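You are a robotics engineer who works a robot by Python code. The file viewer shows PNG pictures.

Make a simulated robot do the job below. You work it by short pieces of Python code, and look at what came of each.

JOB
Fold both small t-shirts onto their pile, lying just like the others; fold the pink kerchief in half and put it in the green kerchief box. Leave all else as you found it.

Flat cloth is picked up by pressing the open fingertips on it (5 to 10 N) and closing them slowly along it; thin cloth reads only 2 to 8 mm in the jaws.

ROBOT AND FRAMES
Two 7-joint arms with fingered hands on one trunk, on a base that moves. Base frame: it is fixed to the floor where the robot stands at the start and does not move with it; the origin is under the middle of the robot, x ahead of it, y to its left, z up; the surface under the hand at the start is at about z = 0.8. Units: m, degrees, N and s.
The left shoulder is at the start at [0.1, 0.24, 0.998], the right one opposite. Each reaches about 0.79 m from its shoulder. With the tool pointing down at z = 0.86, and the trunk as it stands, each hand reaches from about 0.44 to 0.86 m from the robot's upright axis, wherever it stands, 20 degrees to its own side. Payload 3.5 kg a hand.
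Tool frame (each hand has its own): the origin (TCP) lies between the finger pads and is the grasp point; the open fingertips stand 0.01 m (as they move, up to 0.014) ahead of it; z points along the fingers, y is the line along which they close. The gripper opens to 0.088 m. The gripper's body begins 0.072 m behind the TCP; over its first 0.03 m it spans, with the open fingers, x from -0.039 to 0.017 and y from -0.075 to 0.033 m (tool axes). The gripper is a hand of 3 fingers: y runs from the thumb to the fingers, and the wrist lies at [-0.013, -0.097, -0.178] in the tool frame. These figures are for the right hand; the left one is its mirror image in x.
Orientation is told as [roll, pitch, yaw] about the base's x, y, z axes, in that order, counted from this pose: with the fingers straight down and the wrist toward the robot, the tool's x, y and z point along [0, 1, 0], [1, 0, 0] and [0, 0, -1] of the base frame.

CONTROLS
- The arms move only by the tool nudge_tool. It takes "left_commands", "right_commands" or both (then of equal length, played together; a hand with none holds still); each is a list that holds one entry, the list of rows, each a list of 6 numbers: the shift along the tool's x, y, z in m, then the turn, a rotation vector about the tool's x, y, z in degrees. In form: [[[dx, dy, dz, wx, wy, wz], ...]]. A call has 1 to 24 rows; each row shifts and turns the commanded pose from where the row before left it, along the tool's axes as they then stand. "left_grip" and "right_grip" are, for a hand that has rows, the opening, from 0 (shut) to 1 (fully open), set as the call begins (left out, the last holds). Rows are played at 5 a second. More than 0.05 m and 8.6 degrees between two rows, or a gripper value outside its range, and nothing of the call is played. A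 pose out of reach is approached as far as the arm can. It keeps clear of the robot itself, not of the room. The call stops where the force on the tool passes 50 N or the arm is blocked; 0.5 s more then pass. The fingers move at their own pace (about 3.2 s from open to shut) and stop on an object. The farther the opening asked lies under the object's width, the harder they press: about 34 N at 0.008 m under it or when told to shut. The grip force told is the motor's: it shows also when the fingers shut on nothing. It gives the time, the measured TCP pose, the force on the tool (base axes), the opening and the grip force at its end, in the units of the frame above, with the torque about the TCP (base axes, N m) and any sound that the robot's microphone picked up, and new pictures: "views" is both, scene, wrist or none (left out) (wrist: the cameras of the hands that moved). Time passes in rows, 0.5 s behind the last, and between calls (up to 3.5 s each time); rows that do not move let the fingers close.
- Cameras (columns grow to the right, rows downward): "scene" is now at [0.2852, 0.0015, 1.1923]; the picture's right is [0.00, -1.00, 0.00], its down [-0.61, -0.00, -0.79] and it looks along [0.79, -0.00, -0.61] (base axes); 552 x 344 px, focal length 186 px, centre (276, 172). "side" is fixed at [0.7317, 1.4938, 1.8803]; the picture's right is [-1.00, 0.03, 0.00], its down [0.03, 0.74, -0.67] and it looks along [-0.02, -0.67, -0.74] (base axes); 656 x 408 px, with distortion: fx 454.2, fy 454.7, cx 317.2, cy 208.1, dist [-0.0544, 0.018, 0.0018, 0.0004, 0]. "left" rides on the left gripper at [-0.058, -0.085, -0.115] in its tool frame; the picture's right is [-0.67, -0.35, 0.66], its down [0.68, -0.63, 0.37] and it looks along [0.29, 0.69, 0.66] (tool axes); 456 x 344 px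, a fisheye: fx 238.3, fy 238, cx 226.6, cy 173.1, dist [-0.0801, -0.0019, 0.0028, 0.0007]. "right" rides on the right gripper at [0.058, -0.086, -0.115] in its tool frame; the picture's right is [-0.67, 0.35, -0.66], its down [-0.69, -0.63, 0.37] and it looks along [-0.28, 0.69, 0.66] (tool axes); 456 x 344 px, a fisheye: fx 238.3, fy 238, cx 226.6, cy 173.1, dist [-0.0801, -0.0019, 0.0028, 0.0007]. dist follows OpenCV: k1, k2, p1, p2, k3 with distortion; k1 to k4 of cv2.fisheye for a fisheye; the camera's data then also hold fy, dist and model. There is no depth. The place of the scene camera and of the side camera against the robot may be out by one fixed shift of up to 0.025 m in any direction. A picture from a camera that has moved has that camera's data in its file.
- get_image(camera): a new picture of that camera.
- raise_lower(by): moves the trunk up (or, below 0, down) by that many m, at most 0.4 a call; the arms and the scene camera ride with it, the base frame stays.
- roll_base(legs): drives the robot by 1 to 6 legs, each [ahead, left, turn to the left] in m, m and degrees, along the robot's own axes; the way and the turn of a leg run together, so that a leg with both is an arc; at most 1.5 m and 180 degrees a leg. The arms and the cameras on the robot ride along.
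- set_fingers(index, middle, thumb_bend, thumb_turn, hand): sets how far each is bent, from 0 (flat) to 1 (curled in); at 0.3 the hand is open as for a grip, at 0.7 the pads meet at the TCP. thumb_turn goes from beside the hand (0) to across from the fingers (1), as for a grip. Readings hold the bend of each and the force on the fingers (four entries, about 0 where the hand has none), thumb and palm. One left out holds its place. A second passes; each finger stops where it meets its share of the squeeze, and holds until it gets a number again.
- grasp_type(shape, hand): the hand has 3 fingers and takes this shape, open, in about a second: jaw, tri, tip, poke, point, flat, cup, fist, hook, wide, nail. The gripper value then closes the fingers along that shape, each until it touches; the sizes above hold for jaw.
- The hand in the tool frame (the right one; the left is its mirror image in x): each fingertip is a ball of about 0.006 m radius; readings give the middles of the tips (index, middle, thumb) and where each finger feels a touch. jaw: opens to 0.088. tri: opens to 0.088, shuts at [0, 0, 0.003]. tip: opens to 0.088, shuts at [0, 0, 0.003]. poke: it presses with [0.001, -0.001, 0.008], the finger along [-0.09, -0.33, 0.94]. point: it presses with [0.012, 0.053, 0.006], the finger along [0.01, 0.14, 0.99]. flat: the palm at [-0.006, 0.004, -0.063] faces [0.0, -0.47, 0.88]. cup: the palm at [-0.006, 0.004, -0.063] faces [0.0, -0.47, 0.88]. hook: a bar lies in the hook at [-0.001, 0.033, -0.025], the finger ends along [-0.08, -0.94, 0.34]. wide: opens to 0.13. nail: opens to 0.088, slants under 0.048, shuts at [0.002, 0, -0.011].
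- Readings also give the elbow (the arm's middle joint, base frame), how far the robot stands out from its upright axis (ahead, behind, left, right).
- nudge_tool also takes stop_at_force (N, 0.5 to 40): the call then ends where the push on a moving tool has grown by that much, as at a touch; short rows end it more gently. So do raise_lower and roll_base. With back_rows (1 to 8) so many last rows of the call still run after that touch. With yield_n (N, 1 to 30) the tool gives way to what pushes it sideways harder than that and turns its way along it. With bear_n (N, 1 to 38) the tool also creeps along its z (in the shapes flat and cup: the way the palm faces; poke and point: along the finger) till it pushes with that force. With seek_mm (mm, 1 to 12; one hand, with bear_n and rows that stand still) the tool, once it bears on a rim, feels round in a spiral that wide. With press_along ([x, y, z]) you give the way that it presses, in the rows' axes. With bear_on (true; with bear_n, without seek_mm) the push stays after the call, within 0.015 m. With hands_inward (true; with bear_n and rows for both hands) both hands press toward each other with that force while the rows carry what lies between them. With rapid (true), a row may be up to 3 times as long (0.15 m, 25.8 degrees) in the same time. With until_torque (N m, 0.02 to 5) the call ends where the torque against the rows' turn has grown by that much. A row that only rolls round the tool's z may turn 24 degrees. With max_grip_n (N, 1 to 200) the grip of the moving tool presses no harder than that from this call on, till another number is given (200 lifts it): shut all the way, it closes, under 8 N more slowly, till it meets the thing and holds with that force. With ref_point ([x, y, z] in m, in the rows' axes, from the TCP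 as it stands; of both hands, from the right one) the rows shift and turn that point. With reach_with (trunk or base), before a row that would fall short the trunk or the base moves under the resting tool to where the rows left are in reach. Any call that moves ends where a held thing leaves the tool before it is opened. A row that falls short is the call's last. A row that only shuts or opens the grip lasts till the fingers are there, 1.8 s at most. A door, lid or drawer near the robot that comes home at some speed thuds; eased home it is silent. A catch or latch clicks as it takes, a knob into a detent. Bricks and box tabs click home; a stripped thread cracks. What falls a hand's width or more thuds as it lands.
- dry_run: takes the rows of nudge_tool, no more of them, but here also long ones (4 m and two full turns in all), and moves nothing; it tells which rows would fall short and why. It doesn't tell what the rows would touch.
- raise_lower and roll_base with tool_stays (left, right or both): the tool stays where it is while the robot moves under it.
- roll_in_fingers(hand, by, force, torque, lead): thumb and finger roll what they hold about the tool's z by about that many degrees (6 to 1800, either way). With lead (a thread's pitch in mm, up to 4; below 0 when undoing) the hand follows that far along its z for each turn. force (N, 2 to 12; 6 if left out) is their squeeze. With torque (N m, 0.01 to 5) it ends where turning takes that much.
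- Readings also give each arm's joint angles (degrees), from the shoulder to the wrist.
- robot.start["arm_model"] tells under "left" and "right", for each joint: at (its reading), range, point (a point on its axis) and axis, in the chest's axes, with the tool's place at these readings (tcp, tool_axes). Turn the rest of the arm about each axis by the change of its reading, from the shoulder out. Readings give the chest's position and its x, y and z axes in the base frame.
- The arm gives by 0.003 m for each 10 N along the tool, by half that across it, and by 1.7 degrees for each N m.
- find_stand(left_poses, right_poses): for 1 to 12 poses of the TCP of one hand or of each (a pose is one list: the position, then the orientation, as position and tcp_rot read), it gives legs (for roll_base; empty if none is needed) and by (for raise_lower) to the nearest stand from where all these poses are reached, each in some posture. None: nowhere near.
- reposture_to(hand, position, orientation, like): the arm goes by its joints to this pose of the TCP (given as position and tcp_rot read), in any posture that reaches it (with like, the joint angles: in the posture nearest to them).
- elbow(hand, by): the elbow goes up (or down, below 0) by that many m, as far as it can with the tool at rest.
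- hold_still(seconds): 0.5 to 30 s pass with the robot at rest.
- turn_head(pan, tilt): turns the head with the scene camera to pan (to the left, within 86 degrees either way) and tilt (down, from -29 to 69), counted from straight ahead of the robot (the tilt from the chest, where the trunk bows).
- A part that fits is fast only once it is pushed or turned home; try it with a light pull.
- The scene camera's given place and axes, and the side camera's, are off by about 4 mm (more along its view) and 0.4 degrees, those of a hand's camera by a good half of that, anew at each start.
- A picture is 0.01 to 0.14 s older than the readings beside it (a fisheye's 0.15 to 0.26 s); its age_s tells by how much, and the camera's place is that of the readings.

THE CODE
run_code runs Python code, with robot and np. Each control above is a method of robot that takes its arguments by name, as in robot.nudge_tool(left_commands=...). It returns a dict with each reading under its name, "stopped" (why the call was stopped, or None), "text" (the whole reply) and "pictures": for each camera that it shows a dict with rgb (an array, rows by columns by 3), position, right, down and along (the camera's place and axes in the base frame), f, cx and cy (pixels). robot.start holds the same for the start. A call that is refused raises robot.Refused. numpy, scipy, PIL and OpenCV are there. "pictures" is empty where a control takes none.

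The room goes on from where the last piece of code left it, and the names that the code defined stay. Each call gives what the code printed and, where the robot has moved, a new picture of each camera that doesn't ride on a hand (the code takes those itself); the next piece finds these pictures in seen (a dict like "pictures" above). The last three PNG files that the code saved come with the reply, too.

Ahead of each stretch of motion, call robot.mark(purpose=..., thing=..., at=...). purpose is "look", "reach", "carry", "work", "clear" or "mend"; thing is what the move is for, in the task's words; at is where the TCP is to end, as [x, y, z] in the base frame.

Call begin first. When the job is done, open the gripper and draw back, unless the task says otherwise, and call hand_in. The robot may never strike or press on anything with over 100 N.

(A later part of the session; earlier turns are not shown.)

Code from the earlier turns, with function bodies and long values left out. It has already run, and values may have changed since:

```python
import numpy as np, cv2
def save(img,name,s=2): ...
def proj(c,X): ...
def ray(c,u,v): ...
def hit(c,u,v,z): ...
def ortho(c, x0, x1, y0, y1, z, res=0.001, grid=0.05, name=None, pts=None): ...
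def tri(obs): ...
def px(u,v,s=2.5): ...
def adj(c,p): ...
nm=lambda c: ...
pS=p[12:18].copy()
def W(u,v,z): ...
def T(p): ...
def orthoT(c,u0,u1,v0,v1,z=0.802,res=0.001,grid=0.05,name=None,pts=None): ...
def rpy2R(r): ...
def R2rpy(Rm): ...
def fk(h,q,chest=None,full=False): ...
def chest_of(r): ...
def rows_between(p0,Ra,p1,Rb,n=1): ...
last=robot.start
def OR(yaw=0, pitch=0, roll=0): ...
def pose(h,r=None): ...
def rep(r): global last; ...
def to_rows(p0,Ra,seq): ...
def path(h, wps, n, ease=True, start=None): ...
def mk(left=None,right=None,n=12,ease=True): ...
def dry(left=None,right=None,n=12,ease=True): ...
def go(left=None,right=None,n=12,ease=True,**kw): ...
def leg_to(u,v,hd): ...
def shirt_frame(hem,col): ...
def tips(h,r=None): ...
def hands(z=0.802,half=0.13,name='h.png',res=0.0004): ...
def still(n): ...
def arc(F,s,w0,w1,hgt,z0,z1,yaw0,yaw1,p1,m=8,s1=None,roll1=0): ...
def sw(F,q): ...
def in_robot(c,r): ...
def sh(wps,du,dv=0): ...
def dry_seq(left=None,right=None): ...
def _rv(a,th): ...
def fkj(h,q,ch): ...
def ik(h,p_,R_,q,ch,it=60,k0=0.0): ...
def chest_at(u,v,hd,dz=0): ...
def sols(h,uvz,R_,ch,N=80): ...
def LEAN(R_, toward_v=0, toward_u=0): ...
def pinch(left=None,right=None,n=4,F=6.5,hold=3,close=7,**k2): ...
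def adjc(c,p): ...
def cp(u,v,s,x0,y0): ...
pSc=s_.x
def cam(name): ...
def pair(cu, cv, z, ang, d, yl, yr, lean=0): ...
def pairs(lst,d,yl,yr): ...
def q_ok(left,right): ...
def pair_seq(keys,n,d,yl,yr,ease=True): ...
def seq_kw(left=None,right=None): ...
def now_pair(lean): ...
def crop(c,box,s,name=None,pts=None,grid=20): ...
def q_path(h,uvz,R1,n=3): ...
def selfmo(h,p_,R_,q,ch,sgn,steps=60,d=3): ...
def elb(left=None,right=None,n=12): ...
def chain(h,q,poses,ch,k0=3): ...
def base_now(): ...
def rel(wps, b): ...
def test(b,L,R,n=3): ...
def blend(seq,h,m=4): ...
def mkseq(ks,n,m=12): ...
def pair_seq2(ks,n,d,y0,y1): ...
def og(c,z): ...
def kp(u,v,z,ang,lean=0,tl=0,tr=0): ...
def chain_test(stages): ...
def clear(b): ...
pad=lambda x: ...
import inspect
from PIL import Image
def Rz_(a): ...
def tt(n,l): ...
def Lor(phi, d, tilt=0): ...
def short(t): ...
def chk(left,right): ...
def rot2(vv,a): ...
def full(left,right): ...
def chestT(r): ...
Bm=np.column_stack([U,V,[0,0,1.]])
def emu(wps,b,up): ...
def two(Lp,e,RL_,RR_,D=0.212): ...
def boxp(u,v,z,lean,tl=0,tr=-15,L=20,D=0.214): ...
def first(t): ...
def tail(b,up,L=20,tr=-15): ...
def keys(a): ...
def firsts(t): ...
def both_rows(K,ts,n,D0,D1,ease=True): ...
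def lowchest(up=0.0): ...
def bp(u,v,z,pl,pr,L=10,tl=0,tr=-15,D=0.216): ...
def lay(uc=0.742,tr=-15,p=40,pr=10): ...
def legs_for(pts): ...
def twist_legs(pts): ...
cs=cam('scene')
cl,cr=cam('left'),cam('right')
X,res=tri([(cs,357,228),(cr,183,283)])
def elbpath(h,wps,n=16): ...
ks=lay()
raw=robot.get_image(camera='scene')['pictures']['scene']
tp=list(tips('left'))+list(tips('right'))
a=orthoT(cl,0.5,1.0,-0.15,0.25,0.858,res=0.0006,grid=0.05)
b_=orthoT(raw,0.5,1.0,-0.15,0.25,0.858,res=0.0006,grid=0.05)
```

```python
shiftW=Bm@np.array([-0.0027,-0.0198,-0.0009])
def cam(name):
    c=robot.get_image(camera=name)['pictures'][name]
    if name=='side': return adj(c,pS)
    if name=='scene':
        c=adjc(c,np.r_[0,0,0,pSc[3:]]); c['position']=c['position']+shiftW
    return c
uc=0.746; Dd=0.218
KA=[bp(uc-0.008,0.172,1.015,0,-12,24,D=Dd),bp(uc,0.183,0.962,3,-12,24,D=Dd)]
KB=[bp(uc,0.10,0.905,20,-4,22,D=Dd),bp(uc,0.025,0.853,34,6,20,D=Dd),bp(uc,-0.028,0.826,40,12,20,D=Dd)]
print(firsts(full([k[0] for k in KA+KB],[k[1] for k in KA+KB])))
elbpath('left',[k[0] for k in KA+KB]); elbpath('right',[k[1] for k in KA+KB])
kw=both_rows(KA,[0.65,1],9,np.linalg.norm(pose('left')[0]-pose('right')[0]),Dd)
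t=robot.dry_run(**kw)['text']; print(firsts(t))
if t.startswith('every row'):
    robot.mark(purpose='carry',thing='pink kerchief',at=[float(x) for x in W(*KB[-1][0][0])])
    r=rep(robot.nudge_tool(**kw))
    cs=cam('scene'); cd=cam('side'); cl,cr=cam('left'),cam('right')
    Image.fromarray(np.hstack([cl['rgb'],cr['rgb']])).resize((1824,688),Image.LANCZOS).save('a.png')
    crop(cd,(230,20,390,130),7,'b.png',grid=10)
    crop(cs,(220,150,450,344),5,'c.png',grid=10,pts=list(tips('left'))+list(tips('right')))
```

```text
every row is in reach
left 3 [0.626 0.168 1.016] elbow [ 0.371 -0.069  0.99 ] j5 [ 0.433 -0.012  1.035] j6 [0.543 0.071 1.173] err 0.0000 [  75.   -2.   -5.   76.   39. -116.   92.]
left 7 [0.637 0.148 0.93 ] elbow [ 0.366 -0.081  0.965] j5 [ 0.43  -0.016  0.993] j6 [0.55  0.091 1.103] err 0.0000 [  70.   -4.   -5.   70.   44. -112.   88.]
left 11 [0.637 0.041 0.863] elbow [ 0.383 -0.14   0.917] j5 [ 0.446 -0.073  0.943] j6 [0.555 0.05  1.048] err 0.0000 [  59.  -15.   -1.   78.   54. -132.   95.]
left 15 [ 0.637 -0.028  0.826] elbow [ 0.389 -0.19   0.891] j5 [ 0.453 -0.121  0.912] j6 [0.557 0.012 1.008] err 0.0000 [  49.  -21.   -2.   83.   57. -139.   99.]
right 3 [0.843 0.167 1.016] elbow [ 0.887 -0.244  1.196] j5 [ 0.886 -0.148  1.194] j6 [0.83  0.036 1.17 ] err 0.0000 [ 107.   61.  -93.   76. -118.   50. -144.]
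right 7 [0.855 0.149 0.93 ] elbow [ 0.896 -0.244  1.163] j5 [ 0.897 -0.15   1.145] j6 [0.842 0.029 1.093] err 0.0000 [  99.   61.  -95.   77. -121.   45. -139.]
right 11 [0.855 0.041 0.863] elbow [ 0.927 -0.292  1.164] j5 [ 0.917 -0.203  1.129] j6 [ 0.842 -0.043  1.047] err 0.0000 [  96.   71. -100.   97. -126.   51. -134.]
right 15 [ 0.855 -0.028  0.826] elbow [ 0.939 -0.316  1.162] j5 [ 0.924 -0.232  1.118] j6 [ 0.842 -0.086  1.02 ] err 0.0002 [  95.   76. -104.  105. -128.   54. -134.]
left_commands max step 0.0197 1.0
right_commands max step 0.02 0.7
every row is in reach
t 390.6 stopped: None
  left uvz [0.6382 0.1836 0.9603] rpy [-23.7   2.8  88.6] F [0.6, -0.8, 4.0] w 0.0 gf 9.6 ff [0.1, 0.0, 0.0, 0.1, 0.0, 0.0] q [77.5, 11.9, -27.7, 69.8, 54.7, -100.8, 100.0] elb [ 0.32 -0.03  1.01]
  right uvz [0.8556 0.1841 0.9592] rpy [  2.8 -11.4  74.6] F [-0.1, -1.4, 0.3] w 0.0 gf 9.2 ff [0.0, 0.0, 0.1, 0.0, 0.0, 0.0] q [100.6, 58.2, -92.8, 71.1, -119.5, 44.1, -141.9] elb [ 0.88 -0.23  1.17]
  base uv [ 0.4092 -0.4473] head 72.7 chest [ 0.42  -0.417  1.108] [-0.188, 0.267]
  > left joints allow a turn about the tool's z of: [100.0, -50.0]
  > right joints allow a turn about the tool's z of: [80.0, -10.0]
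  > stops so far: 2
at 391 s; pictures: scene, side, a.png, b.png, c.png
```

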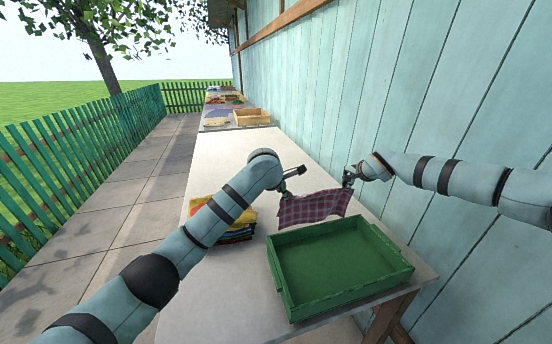

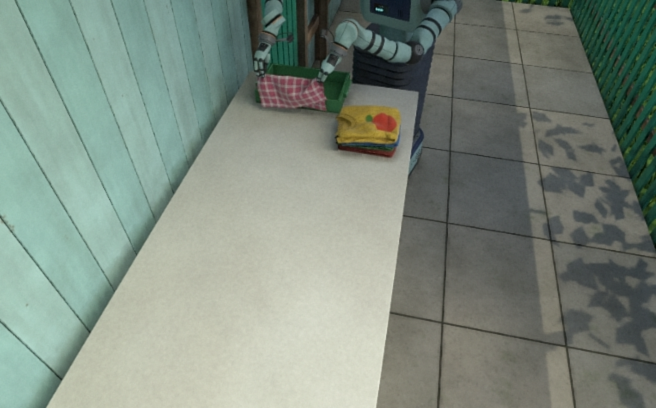

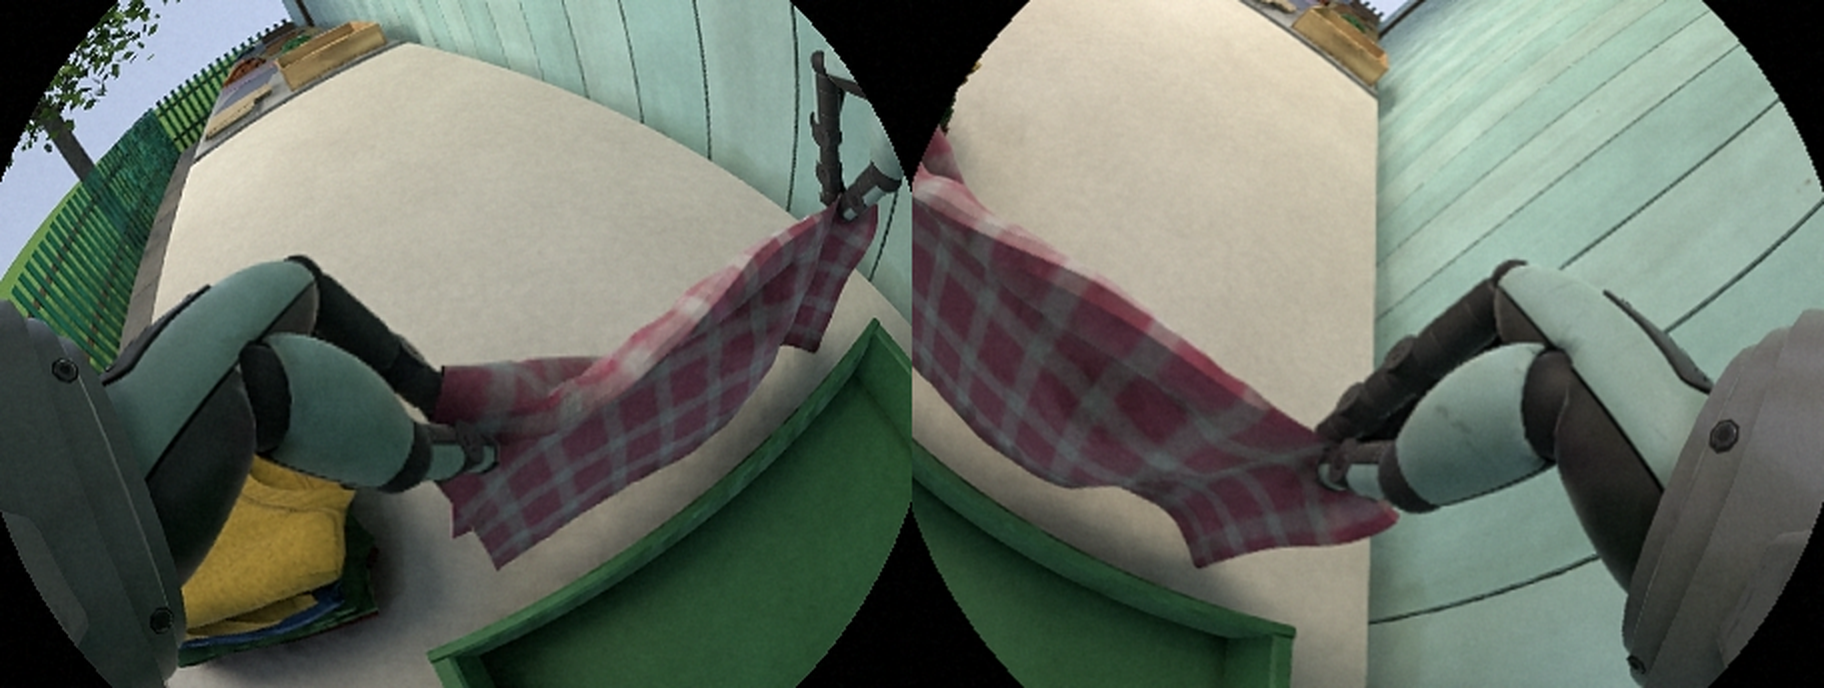

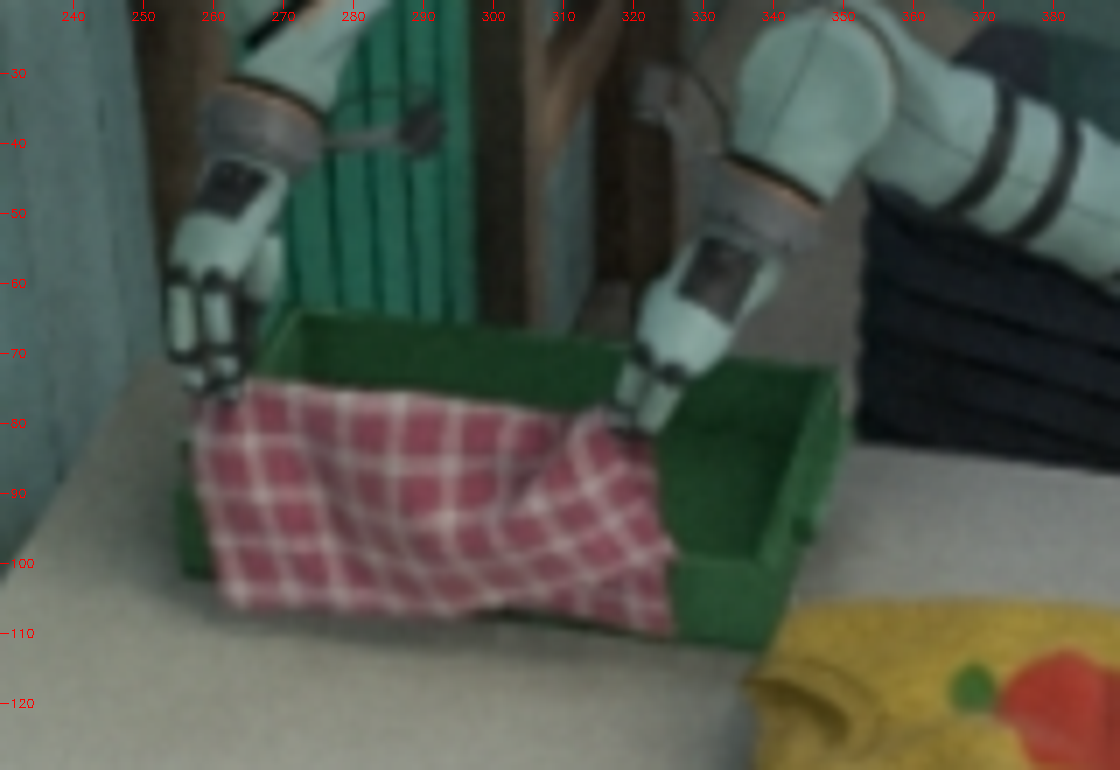

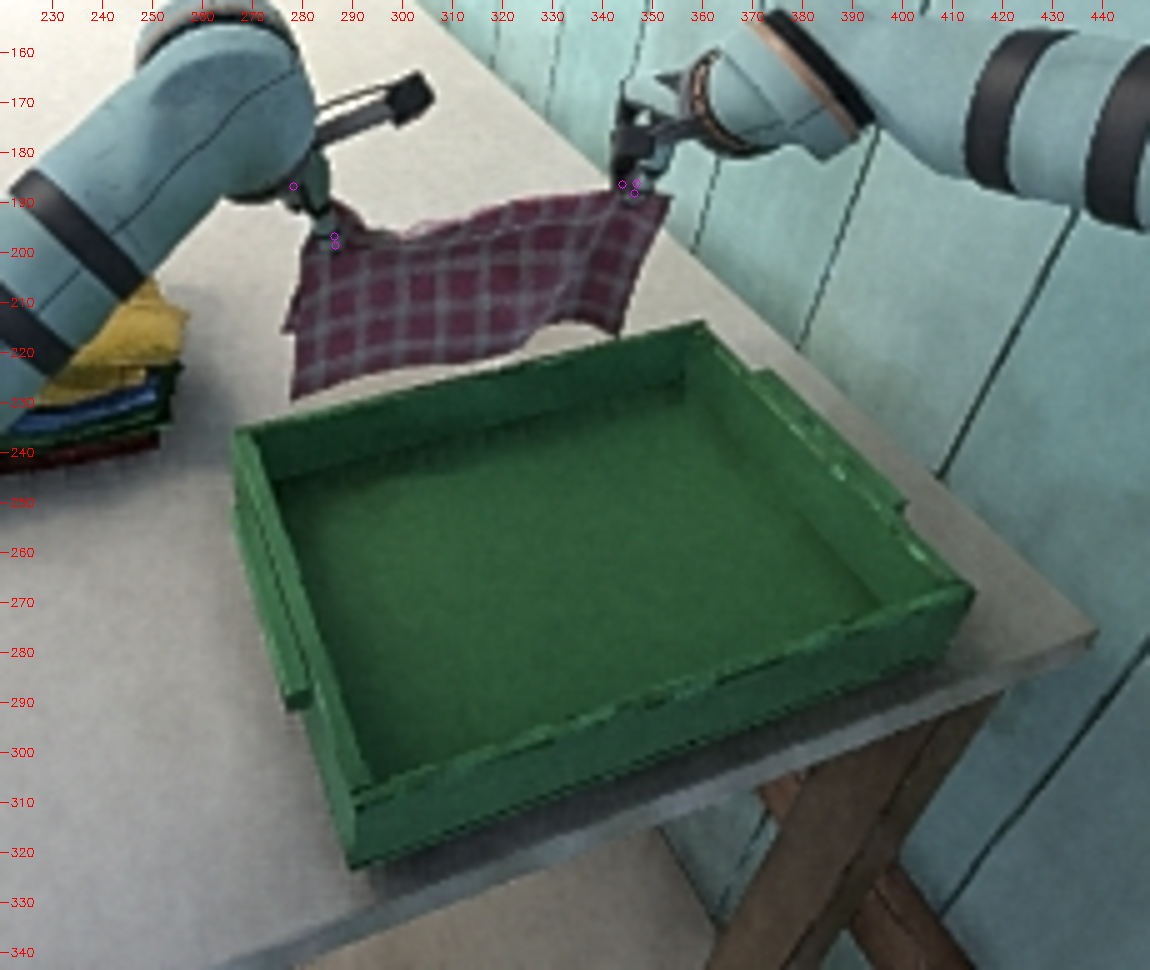

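```python
KB=[bp(uc,0.105,0.912,24,-4,23,D=Dd),bp(uc,0.025,0.856,40,6,21,D=Dd),bp(uc,-0.028,0.828,46,13,20,D=Dd)]
elbpath('left',[k[0] for k in KB]); elbpath('right',[k[1] for k in KB])
kw=both_rows(KB,[0.37,0.74,1],15,Dd,Dd)
t=robot.dry_run(**kw)['text']; print(firsts(t))
if t.startswith('every row'):
    r=rep(robot.nudge_tool(**kw))
    cs=cam('scene'); cd=cam('side'); cl,cr=cam('left'),cam('right')
    Image.fromarray(np.hstack([cl['rgb'],cr['rgb']])).resize((1824,688),Image.LANCZOS).save('a.png')
    crop(cd,(230,20,390,130),7,'b.png',grid=10)
    crop(cs,(220,150,450,344),5,'c.png',grid=10,pts=list(tips('left'))+list(tips('right')))
```

```text
left 3 [0.637 0.15  0.941] elbow [ 0.322 -0.037  0.995] j5 [0.395 0.02  1.021] j6 [0.549 0.095 1.114] err 0.0000 [  75.   11.  -25.   70.   63. -106.  100.]
left 7 [0.637 0.091 0.902] elbow [ 0.323 -0.051  0.969] j5 [0.396 0.006 0.992] j6 [0.547 0.085 1.084] err 0.0000 [  70.    8.  -24.   73.   76. -115.  103.]
left 11 [0.637 0.021 0.854] elbow [ 0.322 -0.074  0.935] j5 [ 0.398 -0.018  0.951] j6 [0.554 0.063 1.034] err 0.0000 [  63.    5.  -25.   75.   85. -121.  107.]
left 15 [ 0.637 -0.028  0.828] elbow [ 0.319 -0.093  0.911] j5 [ 0.398 -0.042  0.925] j6 [0.559 0.033 1.005] err 0.0001 [  58.    3.  -28.   79.   88. -123.  111.]
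right 3 [0.855 0.141 0.935] elbow [ 0.902 -0.251  1.167] j5 [ 0.9   -0.157  1.15 ] j6 [0.842 0.022 1.098] err 0.0002 [ 100.   63.  -95.   80. -122.   47. -138.]
right 7 [0.855 0.078 0.893] elbow [ 0.921 -0.28   1.167] j5 [ 0.913 -0.188  1.14 ] j6 [ 0.842 -0.021  1.07 ] err 0.0000 [  98.   69.  -98.   92. -125.   50. -136.]
right 11 [0.855 0.016 0.851] elbow [ 0.933 -0.301  1.164] j5 [ 0.92  -0.213  1.126] j6 [ 0.842 -0.058  1.04 ] err 0.0003 [  96.   74. -102.  100. -127.   53. -135.]
right 15 [ 0.855 -0.028  0.828] elbow [ 0.939 -0.314  1.163] j5 [ 0.925 -0.23   1.12 ] j6 [ 0.842 -0.082  1.023] err 0.0001 [  95.   76. -104.  105. -127.   55. -136.]
left_commands max step 0.0232 4.5
right_commands max step 0.0232 2.3
every row is in reach
t 394.8 stopped: None
  left uvz [ 0.6377 -0.0274  0.8271] rpy [-27.9  42.5  70.4] F [1.7, -0.7, -0.4] w 0.0 gf 9.6 ff [0.1, 0.0, 0.0, 0.1, 0.1, 0.0] q [65.1, 13.4, -43.2, 79.9, 95.3, -107.4, 111.2] elb [ 0.29 -0.06  0.94]
  right uvz [ 0.8551 -0.0282  0.8278] rpy [-3.2 12.5 74.8] F [-2.2, 0.3, 1.0] w 0.0 gf 9.2 ff [0.0, 0.0, 0.0, 0.1, 0.1, 0.0] q [94.7, 76.9, -103.4, 106.1, -126.8, 55.2, -135.9] elb [ 0.94 -0.32  1.16]
  base uv [ 0.4092 -0.4473] head 72.7 chest [ 0.42  -0.418  1.108] [-0.188, 0.267]
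  > left joints allow a turn about the tool's z of: [110.0, -70.0]
  > right joints allow a turn about the tool's z of: [180.0, -20.0]
  > stops so far: 2
at 395 s; pictures: scene, side, a.png, b.png, c.png
```

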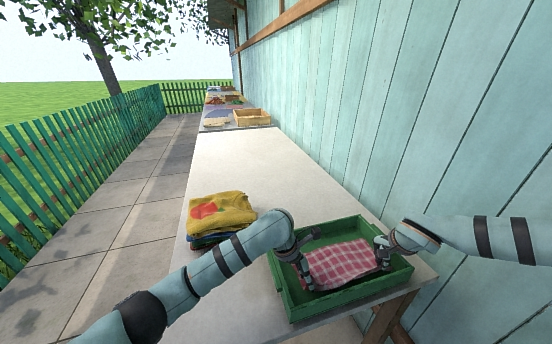

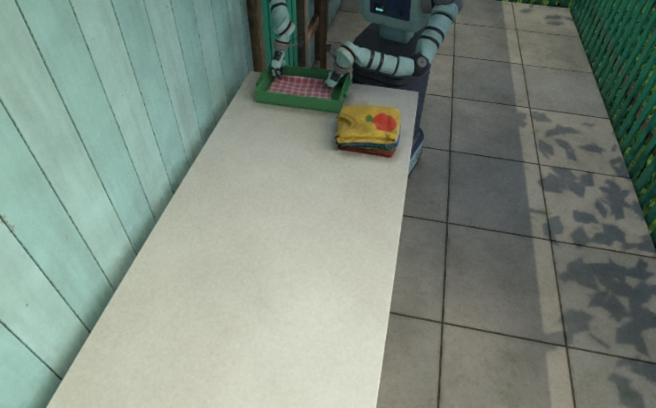

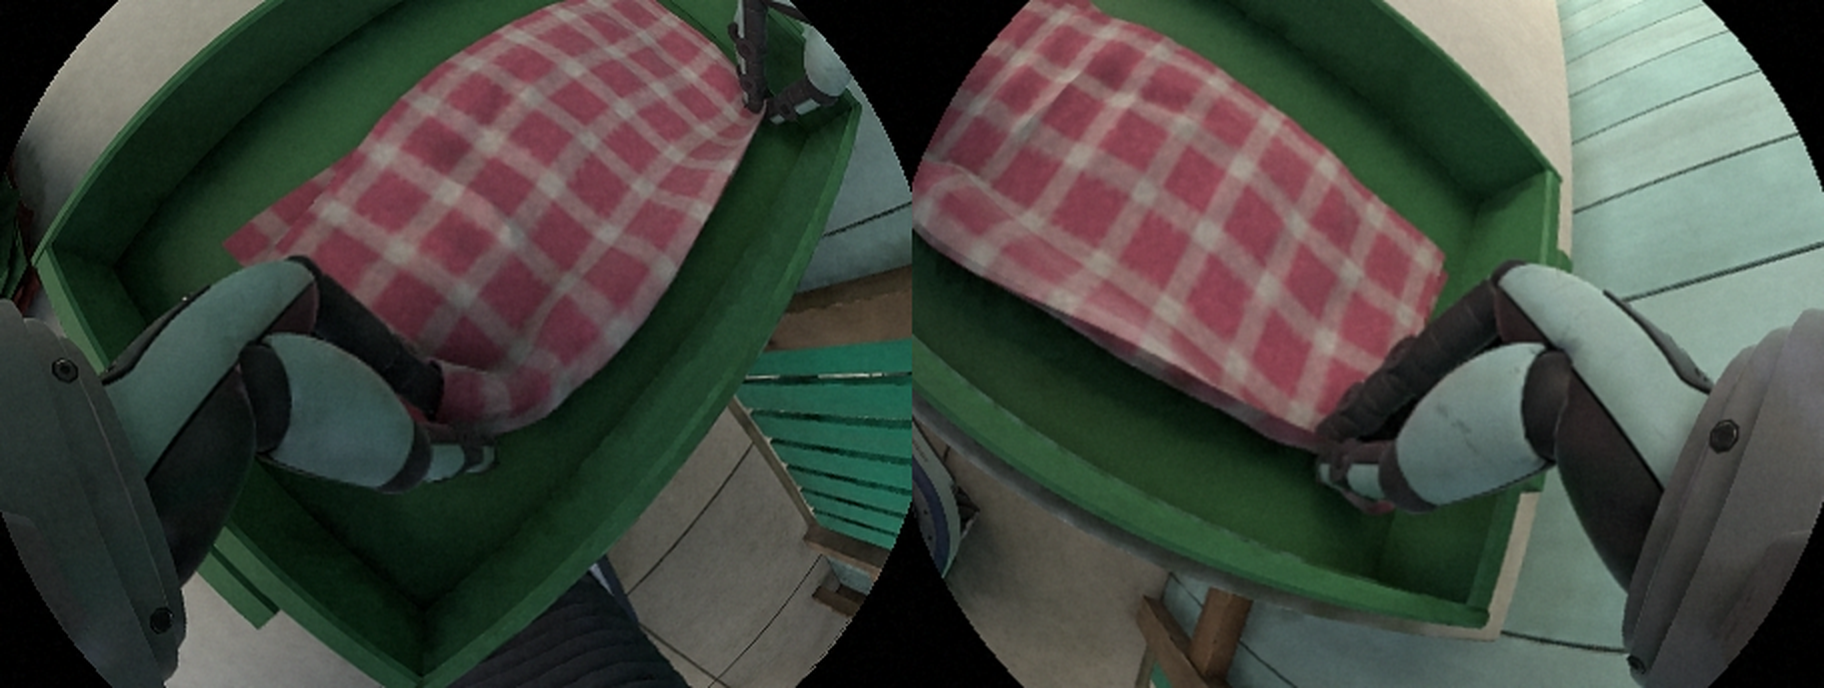

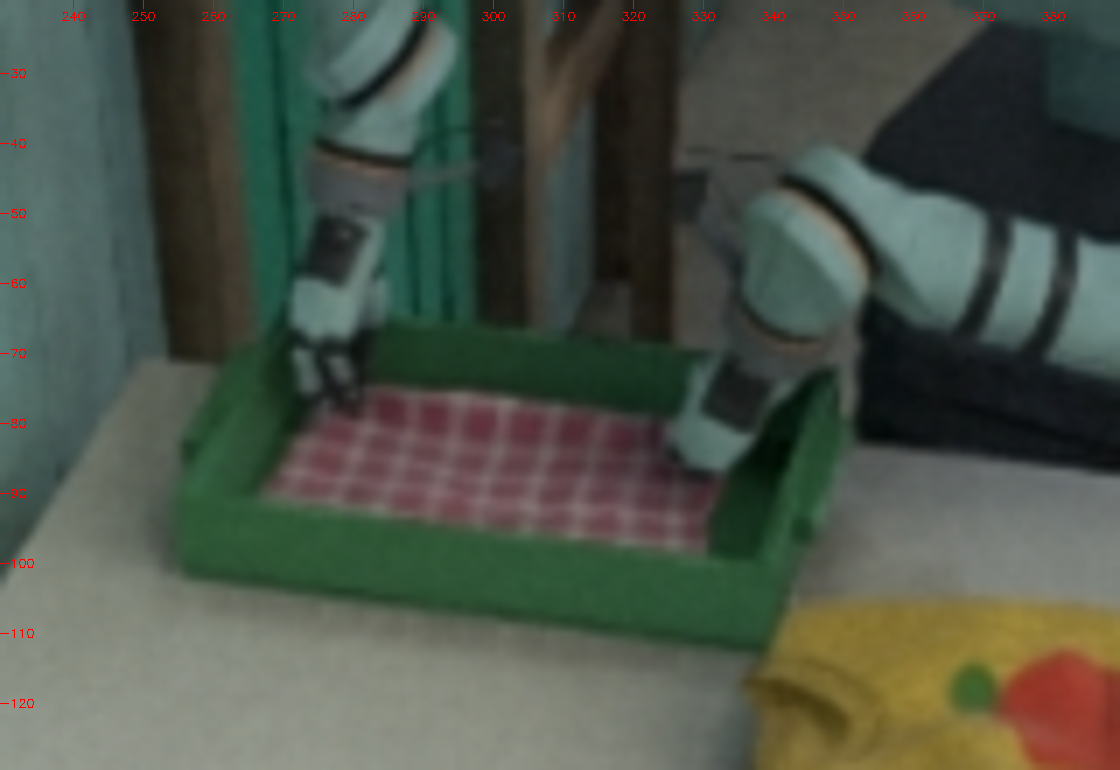

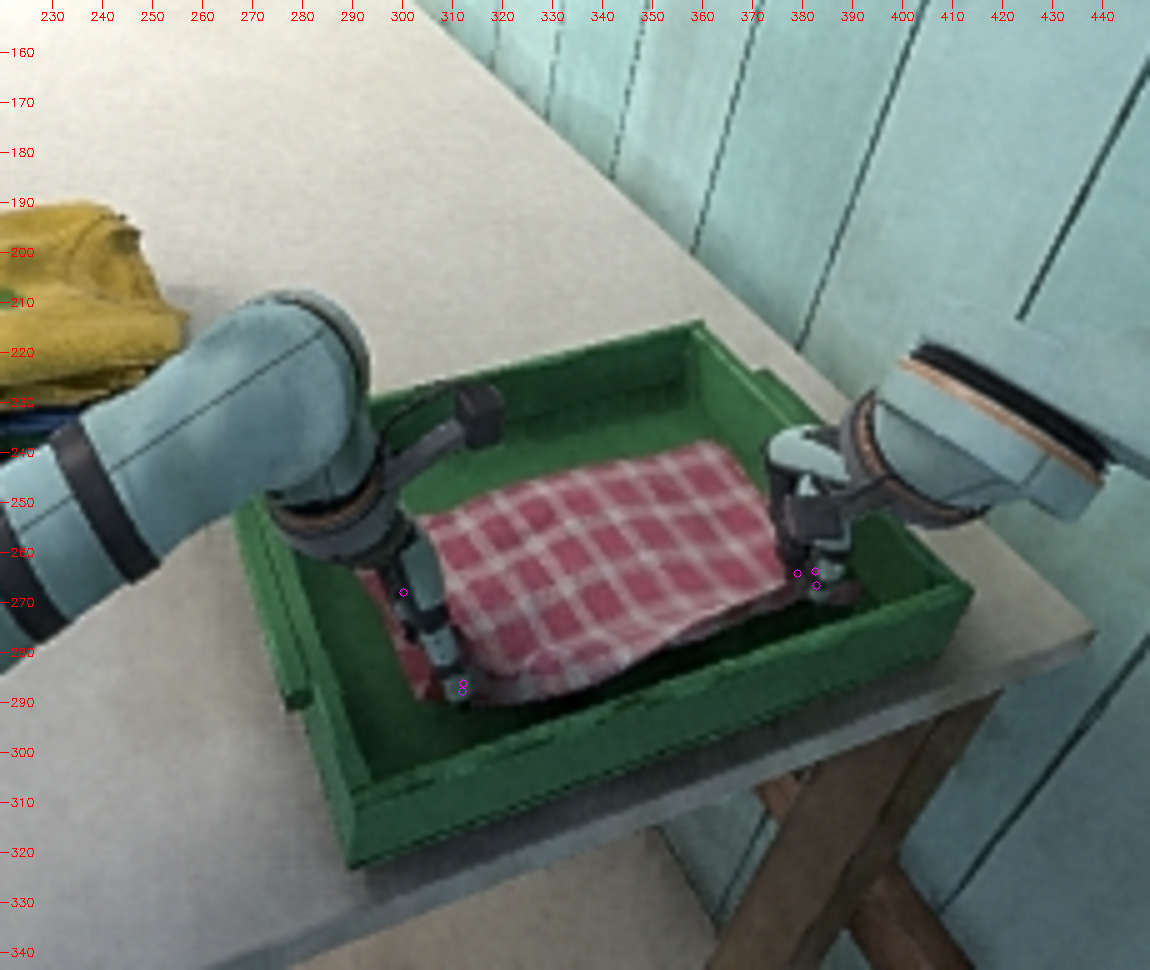

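```python
pl0,Rl0=pose('left'); pr0,Rr0=pose('right'); a0=T(pl0); b0=T(pr0)
Rl1=Rz_(90)@LEAN(LEAN(OR(0),0,25),20)
wl=[(a0+[-0.012,0.010,0.009],Rl0,0.25),(a0+[-0.028,0.022,0.024],Rl0,0.48),(a0+[-0.042,0.028,0.065],Rl0,0.72),(a0+[-0.05,0.02,0.125],Rl1,1.0)]
wr=[(b0+[0.002,0,0.012],Rr0,0.25),(b0+[0.002,0,0.035],Rr0,0.48),(b0+[-0.003,0,0.075],Rr0,0.72),(b0+[-0.02,0,0.13],Rz_(90)@LEAN(OR(-17),0,3),1.0)]
kw=mk(wl,wr,13)
for k in kw: kw[k]=[still(4)[0]+kw[k][0]]
t=robot.dry_run(**kw)['text']; print(firsts(t))
if t.startswith('every row'):
    robot.mark(purpose='clear',thing='pink kerchief',at=[float(x) for x in W(*wl[-1][0])])
    r=rep(robot.nudge_tool(**kw,left_grip=0.17,right_grip=0.22))
    cs=cam('scene'); cd=cam('side'); cl,cr=cam('left'),cam('right')
    Image.fromarray(np.hstack([cl['rgb'],cr['rgb']])).resize((1824,688),Image.LANCZOS).save('a.png')
    a=orthoT(cl,0.55,0.93,-0.10,0.16,0.81,res=0.0005,grid=0.05); b_=orthoT(cr,0.55,0.93,-0.10,0.16,0.81,res=0.0005,grid=0.05); c_=orthoT(cs,0.55,0.93,-0.10,0.16,0.81,res=0.0005,grid=0.05)
    Image.fromarray(np.hstack([a,b_,c_])).save('b.png')
    crop(cs,(220,150,450,344),5,'c.png',grid=10)
```

```text
every row is in reach
t 399.4 stopped: None
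  left uvz [ 0.5871 -0.0076  0.9523] rpy [-22.   23.4  80.8] F [1.7, -2.5, 0.3] w 0.0159 gf 0.0 ff [0.0, 0.0, 0.1, 0.1, 0.0, 0.0] q [77.1, 29.5, -45.7, 106.1, 101.5, -119.4, 138.4] elb [ 0.24 -0.    1.03]
  right uvz [ 0.8354 -0.0282  0.9581] rpy [-0.8  2.9 73. ] F [-1.0, -1.5, 0.4] w 0.0191 gf 0.0 ff [0.1, 0.0, 0.0, 0.0, 0.0, 0.1] q [107.3, 87.9, -97.5, 118.6, -127.0, 65.7, -135.4] elb [ 0.94 -0.37  1.21]
  base uv [ 0.4092 -0.4473] head 72.7 chest [ 0.42  -0.418  1.108] [-0.188, 0.267]
  > left joints allow a turn about the tool's z of: [150.0, -70.0]
  > right joints allow a turn about the tool's z of: [350.0, -20.0]
  > stops so far: 2
at 399 s; pictures: scene, side, a.png, b.png, c.png
```

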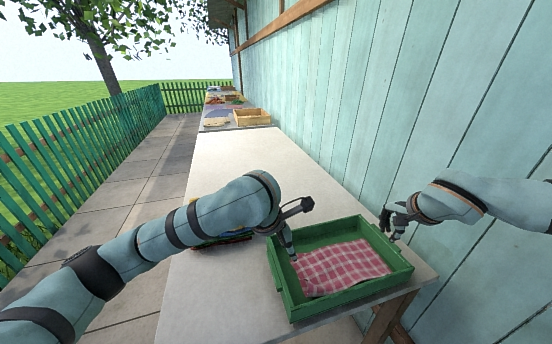

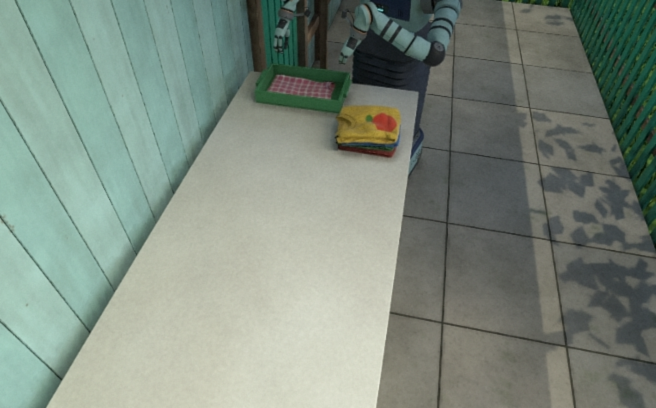

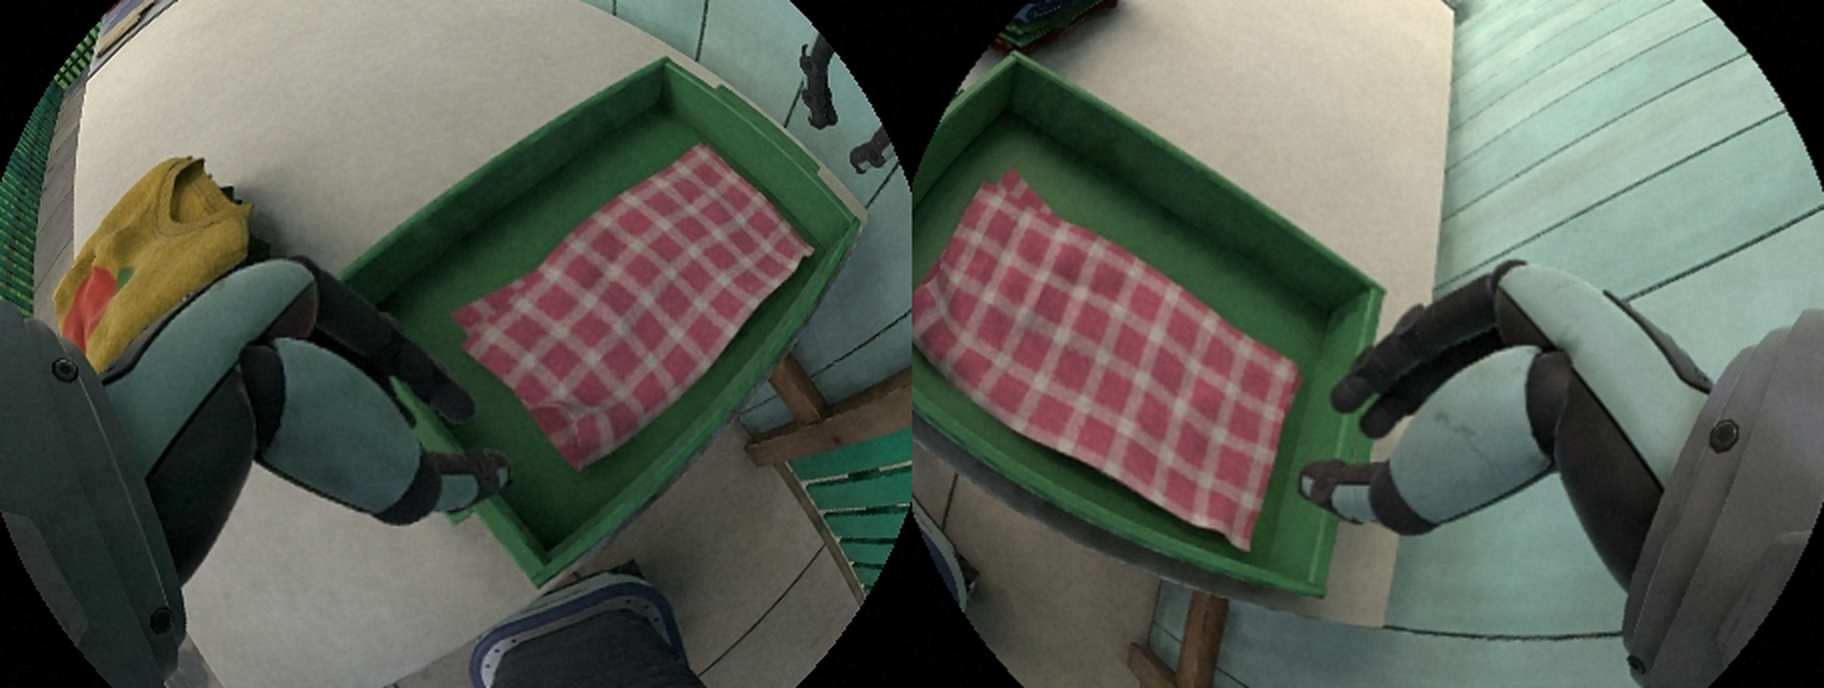

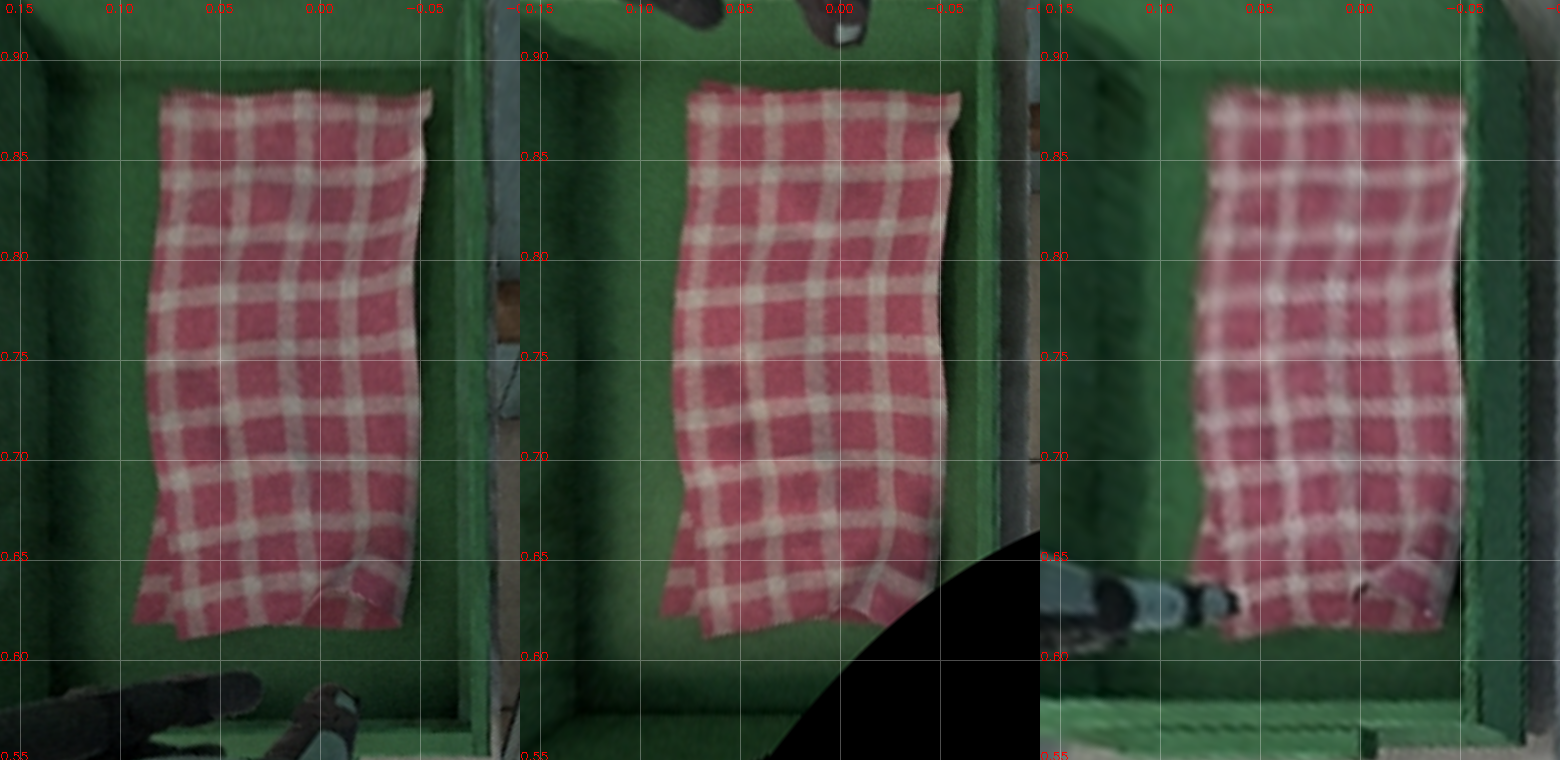

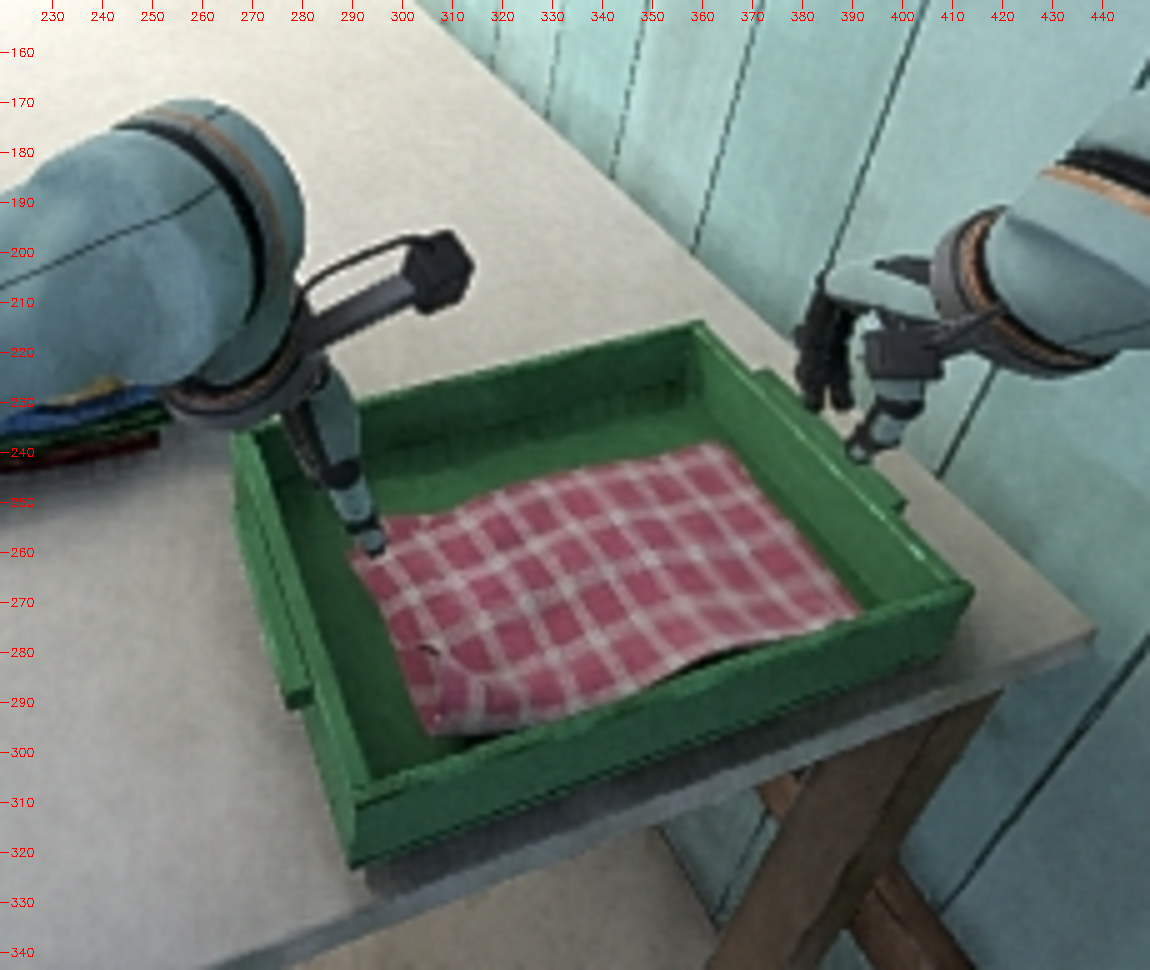

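```python
wl=[((0.43,-0.01,1.07),Rz_(78)@LEAN(OR(0),15))]
wr=[((0.76,-0.04,1.08),Rz_(90)@LEAN(OR(-20),0,-5))]
elbpath('left',wl); elbpath('right',wr)
if dry(wl,wr,10):
    robot.mark(purpose='clear',thing='pink kerchief',at=[float(x) for x in W(*wl[-1][0])])
    go(wl,wr,10,left_grip=1,right_grip=1)
    cs=cam('scene'); cd=cam('side'); cl,cr=cam('left'),cam('right')
    Image.fromarray(np.hstack([cl['rgb'],cr['rgb']])).resize((1824,688),Image.LANCZOS).save('a.png')
    crop(cd,(240,50,430,175),7,'b.png',grid=10)
    crop(cs,(160,150,450,344),4.5,'c.png',grid=10)
```

```text
left 3 [ 0.556 -0.008  0.976] elbow [2.160e-01 1.000e-03 1.043e+00] j5 [0.305 0.008 1.078] j6 [ 0.476 -0.035  1.16 ] err 0.0003 [  78.   35.  -45.  113.  104. -122.  140.]
left 7 [ 0.509 -0.009  1.011] elbow [0.175 0.004 1.075] j5 [0.262 0.003 1.114] j6 [ 0.43  -0.057  1.192] err 0.0000 [  81.   45.  -43.  123.  109. -125.  143.]
left 11 [ 0.461 -0.01   1.047] elbow [ 0.132 -0.002  1.106] j5 [ 0.218 -0.009  1.148] j6 [ 0.384 -0.079  1.221] err 0.0000 [  82.   54.  -39.  132.  114. -127.  142.]
left 15 [ 0.43 -0.01  1.07] elbow [ 0.102 -0.012  1.123] j5 [ 0.187 -0.02   1.167] j6 [ 0.353 -0.093  1.238] err 0.0001 [  83.   61.  -34.  136.  118. -128.  140.]
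right 3 [ 0.82  -0.031  0.982] elbow [ 0.942 -0.368  1.217] j5 [ 0.913 -0.278  1.204] j6 [ 0.804 -0.122  1.162] err 0.0001 [ 110.   88.  -96.  121. -127.   69. -134.]
right 7 [ 0.798 -0.034  1.019] elbow [ 0.938 -0.37   1.23 ] j5 [ 0.901 -0.282  1.225] j6 [ 0.779 -0.133  1.195] err 0.0002 [ 115.   88.  -94.  124. -128.   75. -132.]
right 11 [ 0.775 -0.038  1.056] elbow [ 0.932 -0.369  1.243] j5 [ 0.888 -0.284  1.246] j6 [ 0.755 -0.144  1.228] err 0.0001 [ 120.   87.  -92.  126. -127.   80. -130.]
right 15 [ 0.76 -0.04  1.08] elbow [ 0.928 -0.367  1.252] j5 [ 0.879 -0.285  1.26 ] j6 [ 0.739 -0.151  1.249] err 0.0000 [ 123.   86.  -90.  127. -127.   84. -129.]
every row is in reach
t 402.0 stopped: None
  left uvz [ 0.4295 -0.0096  1.0695] rpy [-14.9   0.2  78.1] F [3.4, -1.0, 1.1] w 0.0764 gf 0.1 ff [0.0, 0.1, 0.0, 0.1, 0.0, 0.0] q [83.8, 61.1, -35.4, 136.3, 118.0, -127.4, 140.9] elb [ 0.1  -0.01  1.13]
  right uvz [ 0.7587 -0.0394  1.0795] rpy [ 1.5 -4.6 70. ] F [1.0, -0.3, 0.5] w 0.0792 gf 0.1 ff [0.0, 0.0, 0.0, 0.1, 0.1, 0.0] q [124.0, 86.6, -91.4, 127.1, -126.5, 83.4, -129.0] elb [ 0.92 -0.37  1.26]
  base uv [ 0.4092 -0.4473] head 72.7 chest [ 0.419 -0.418  1.109] [-0.188, 0.267]
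  > left joints allow a turn about the tool's z of: [130.0, -80.0]
  > right joints allow a turn about the tool's z of: [340.0, -30.0]
  > stops so far: 2
at 405 s; pictures: scene, side, a.png, b.png, c.png
```

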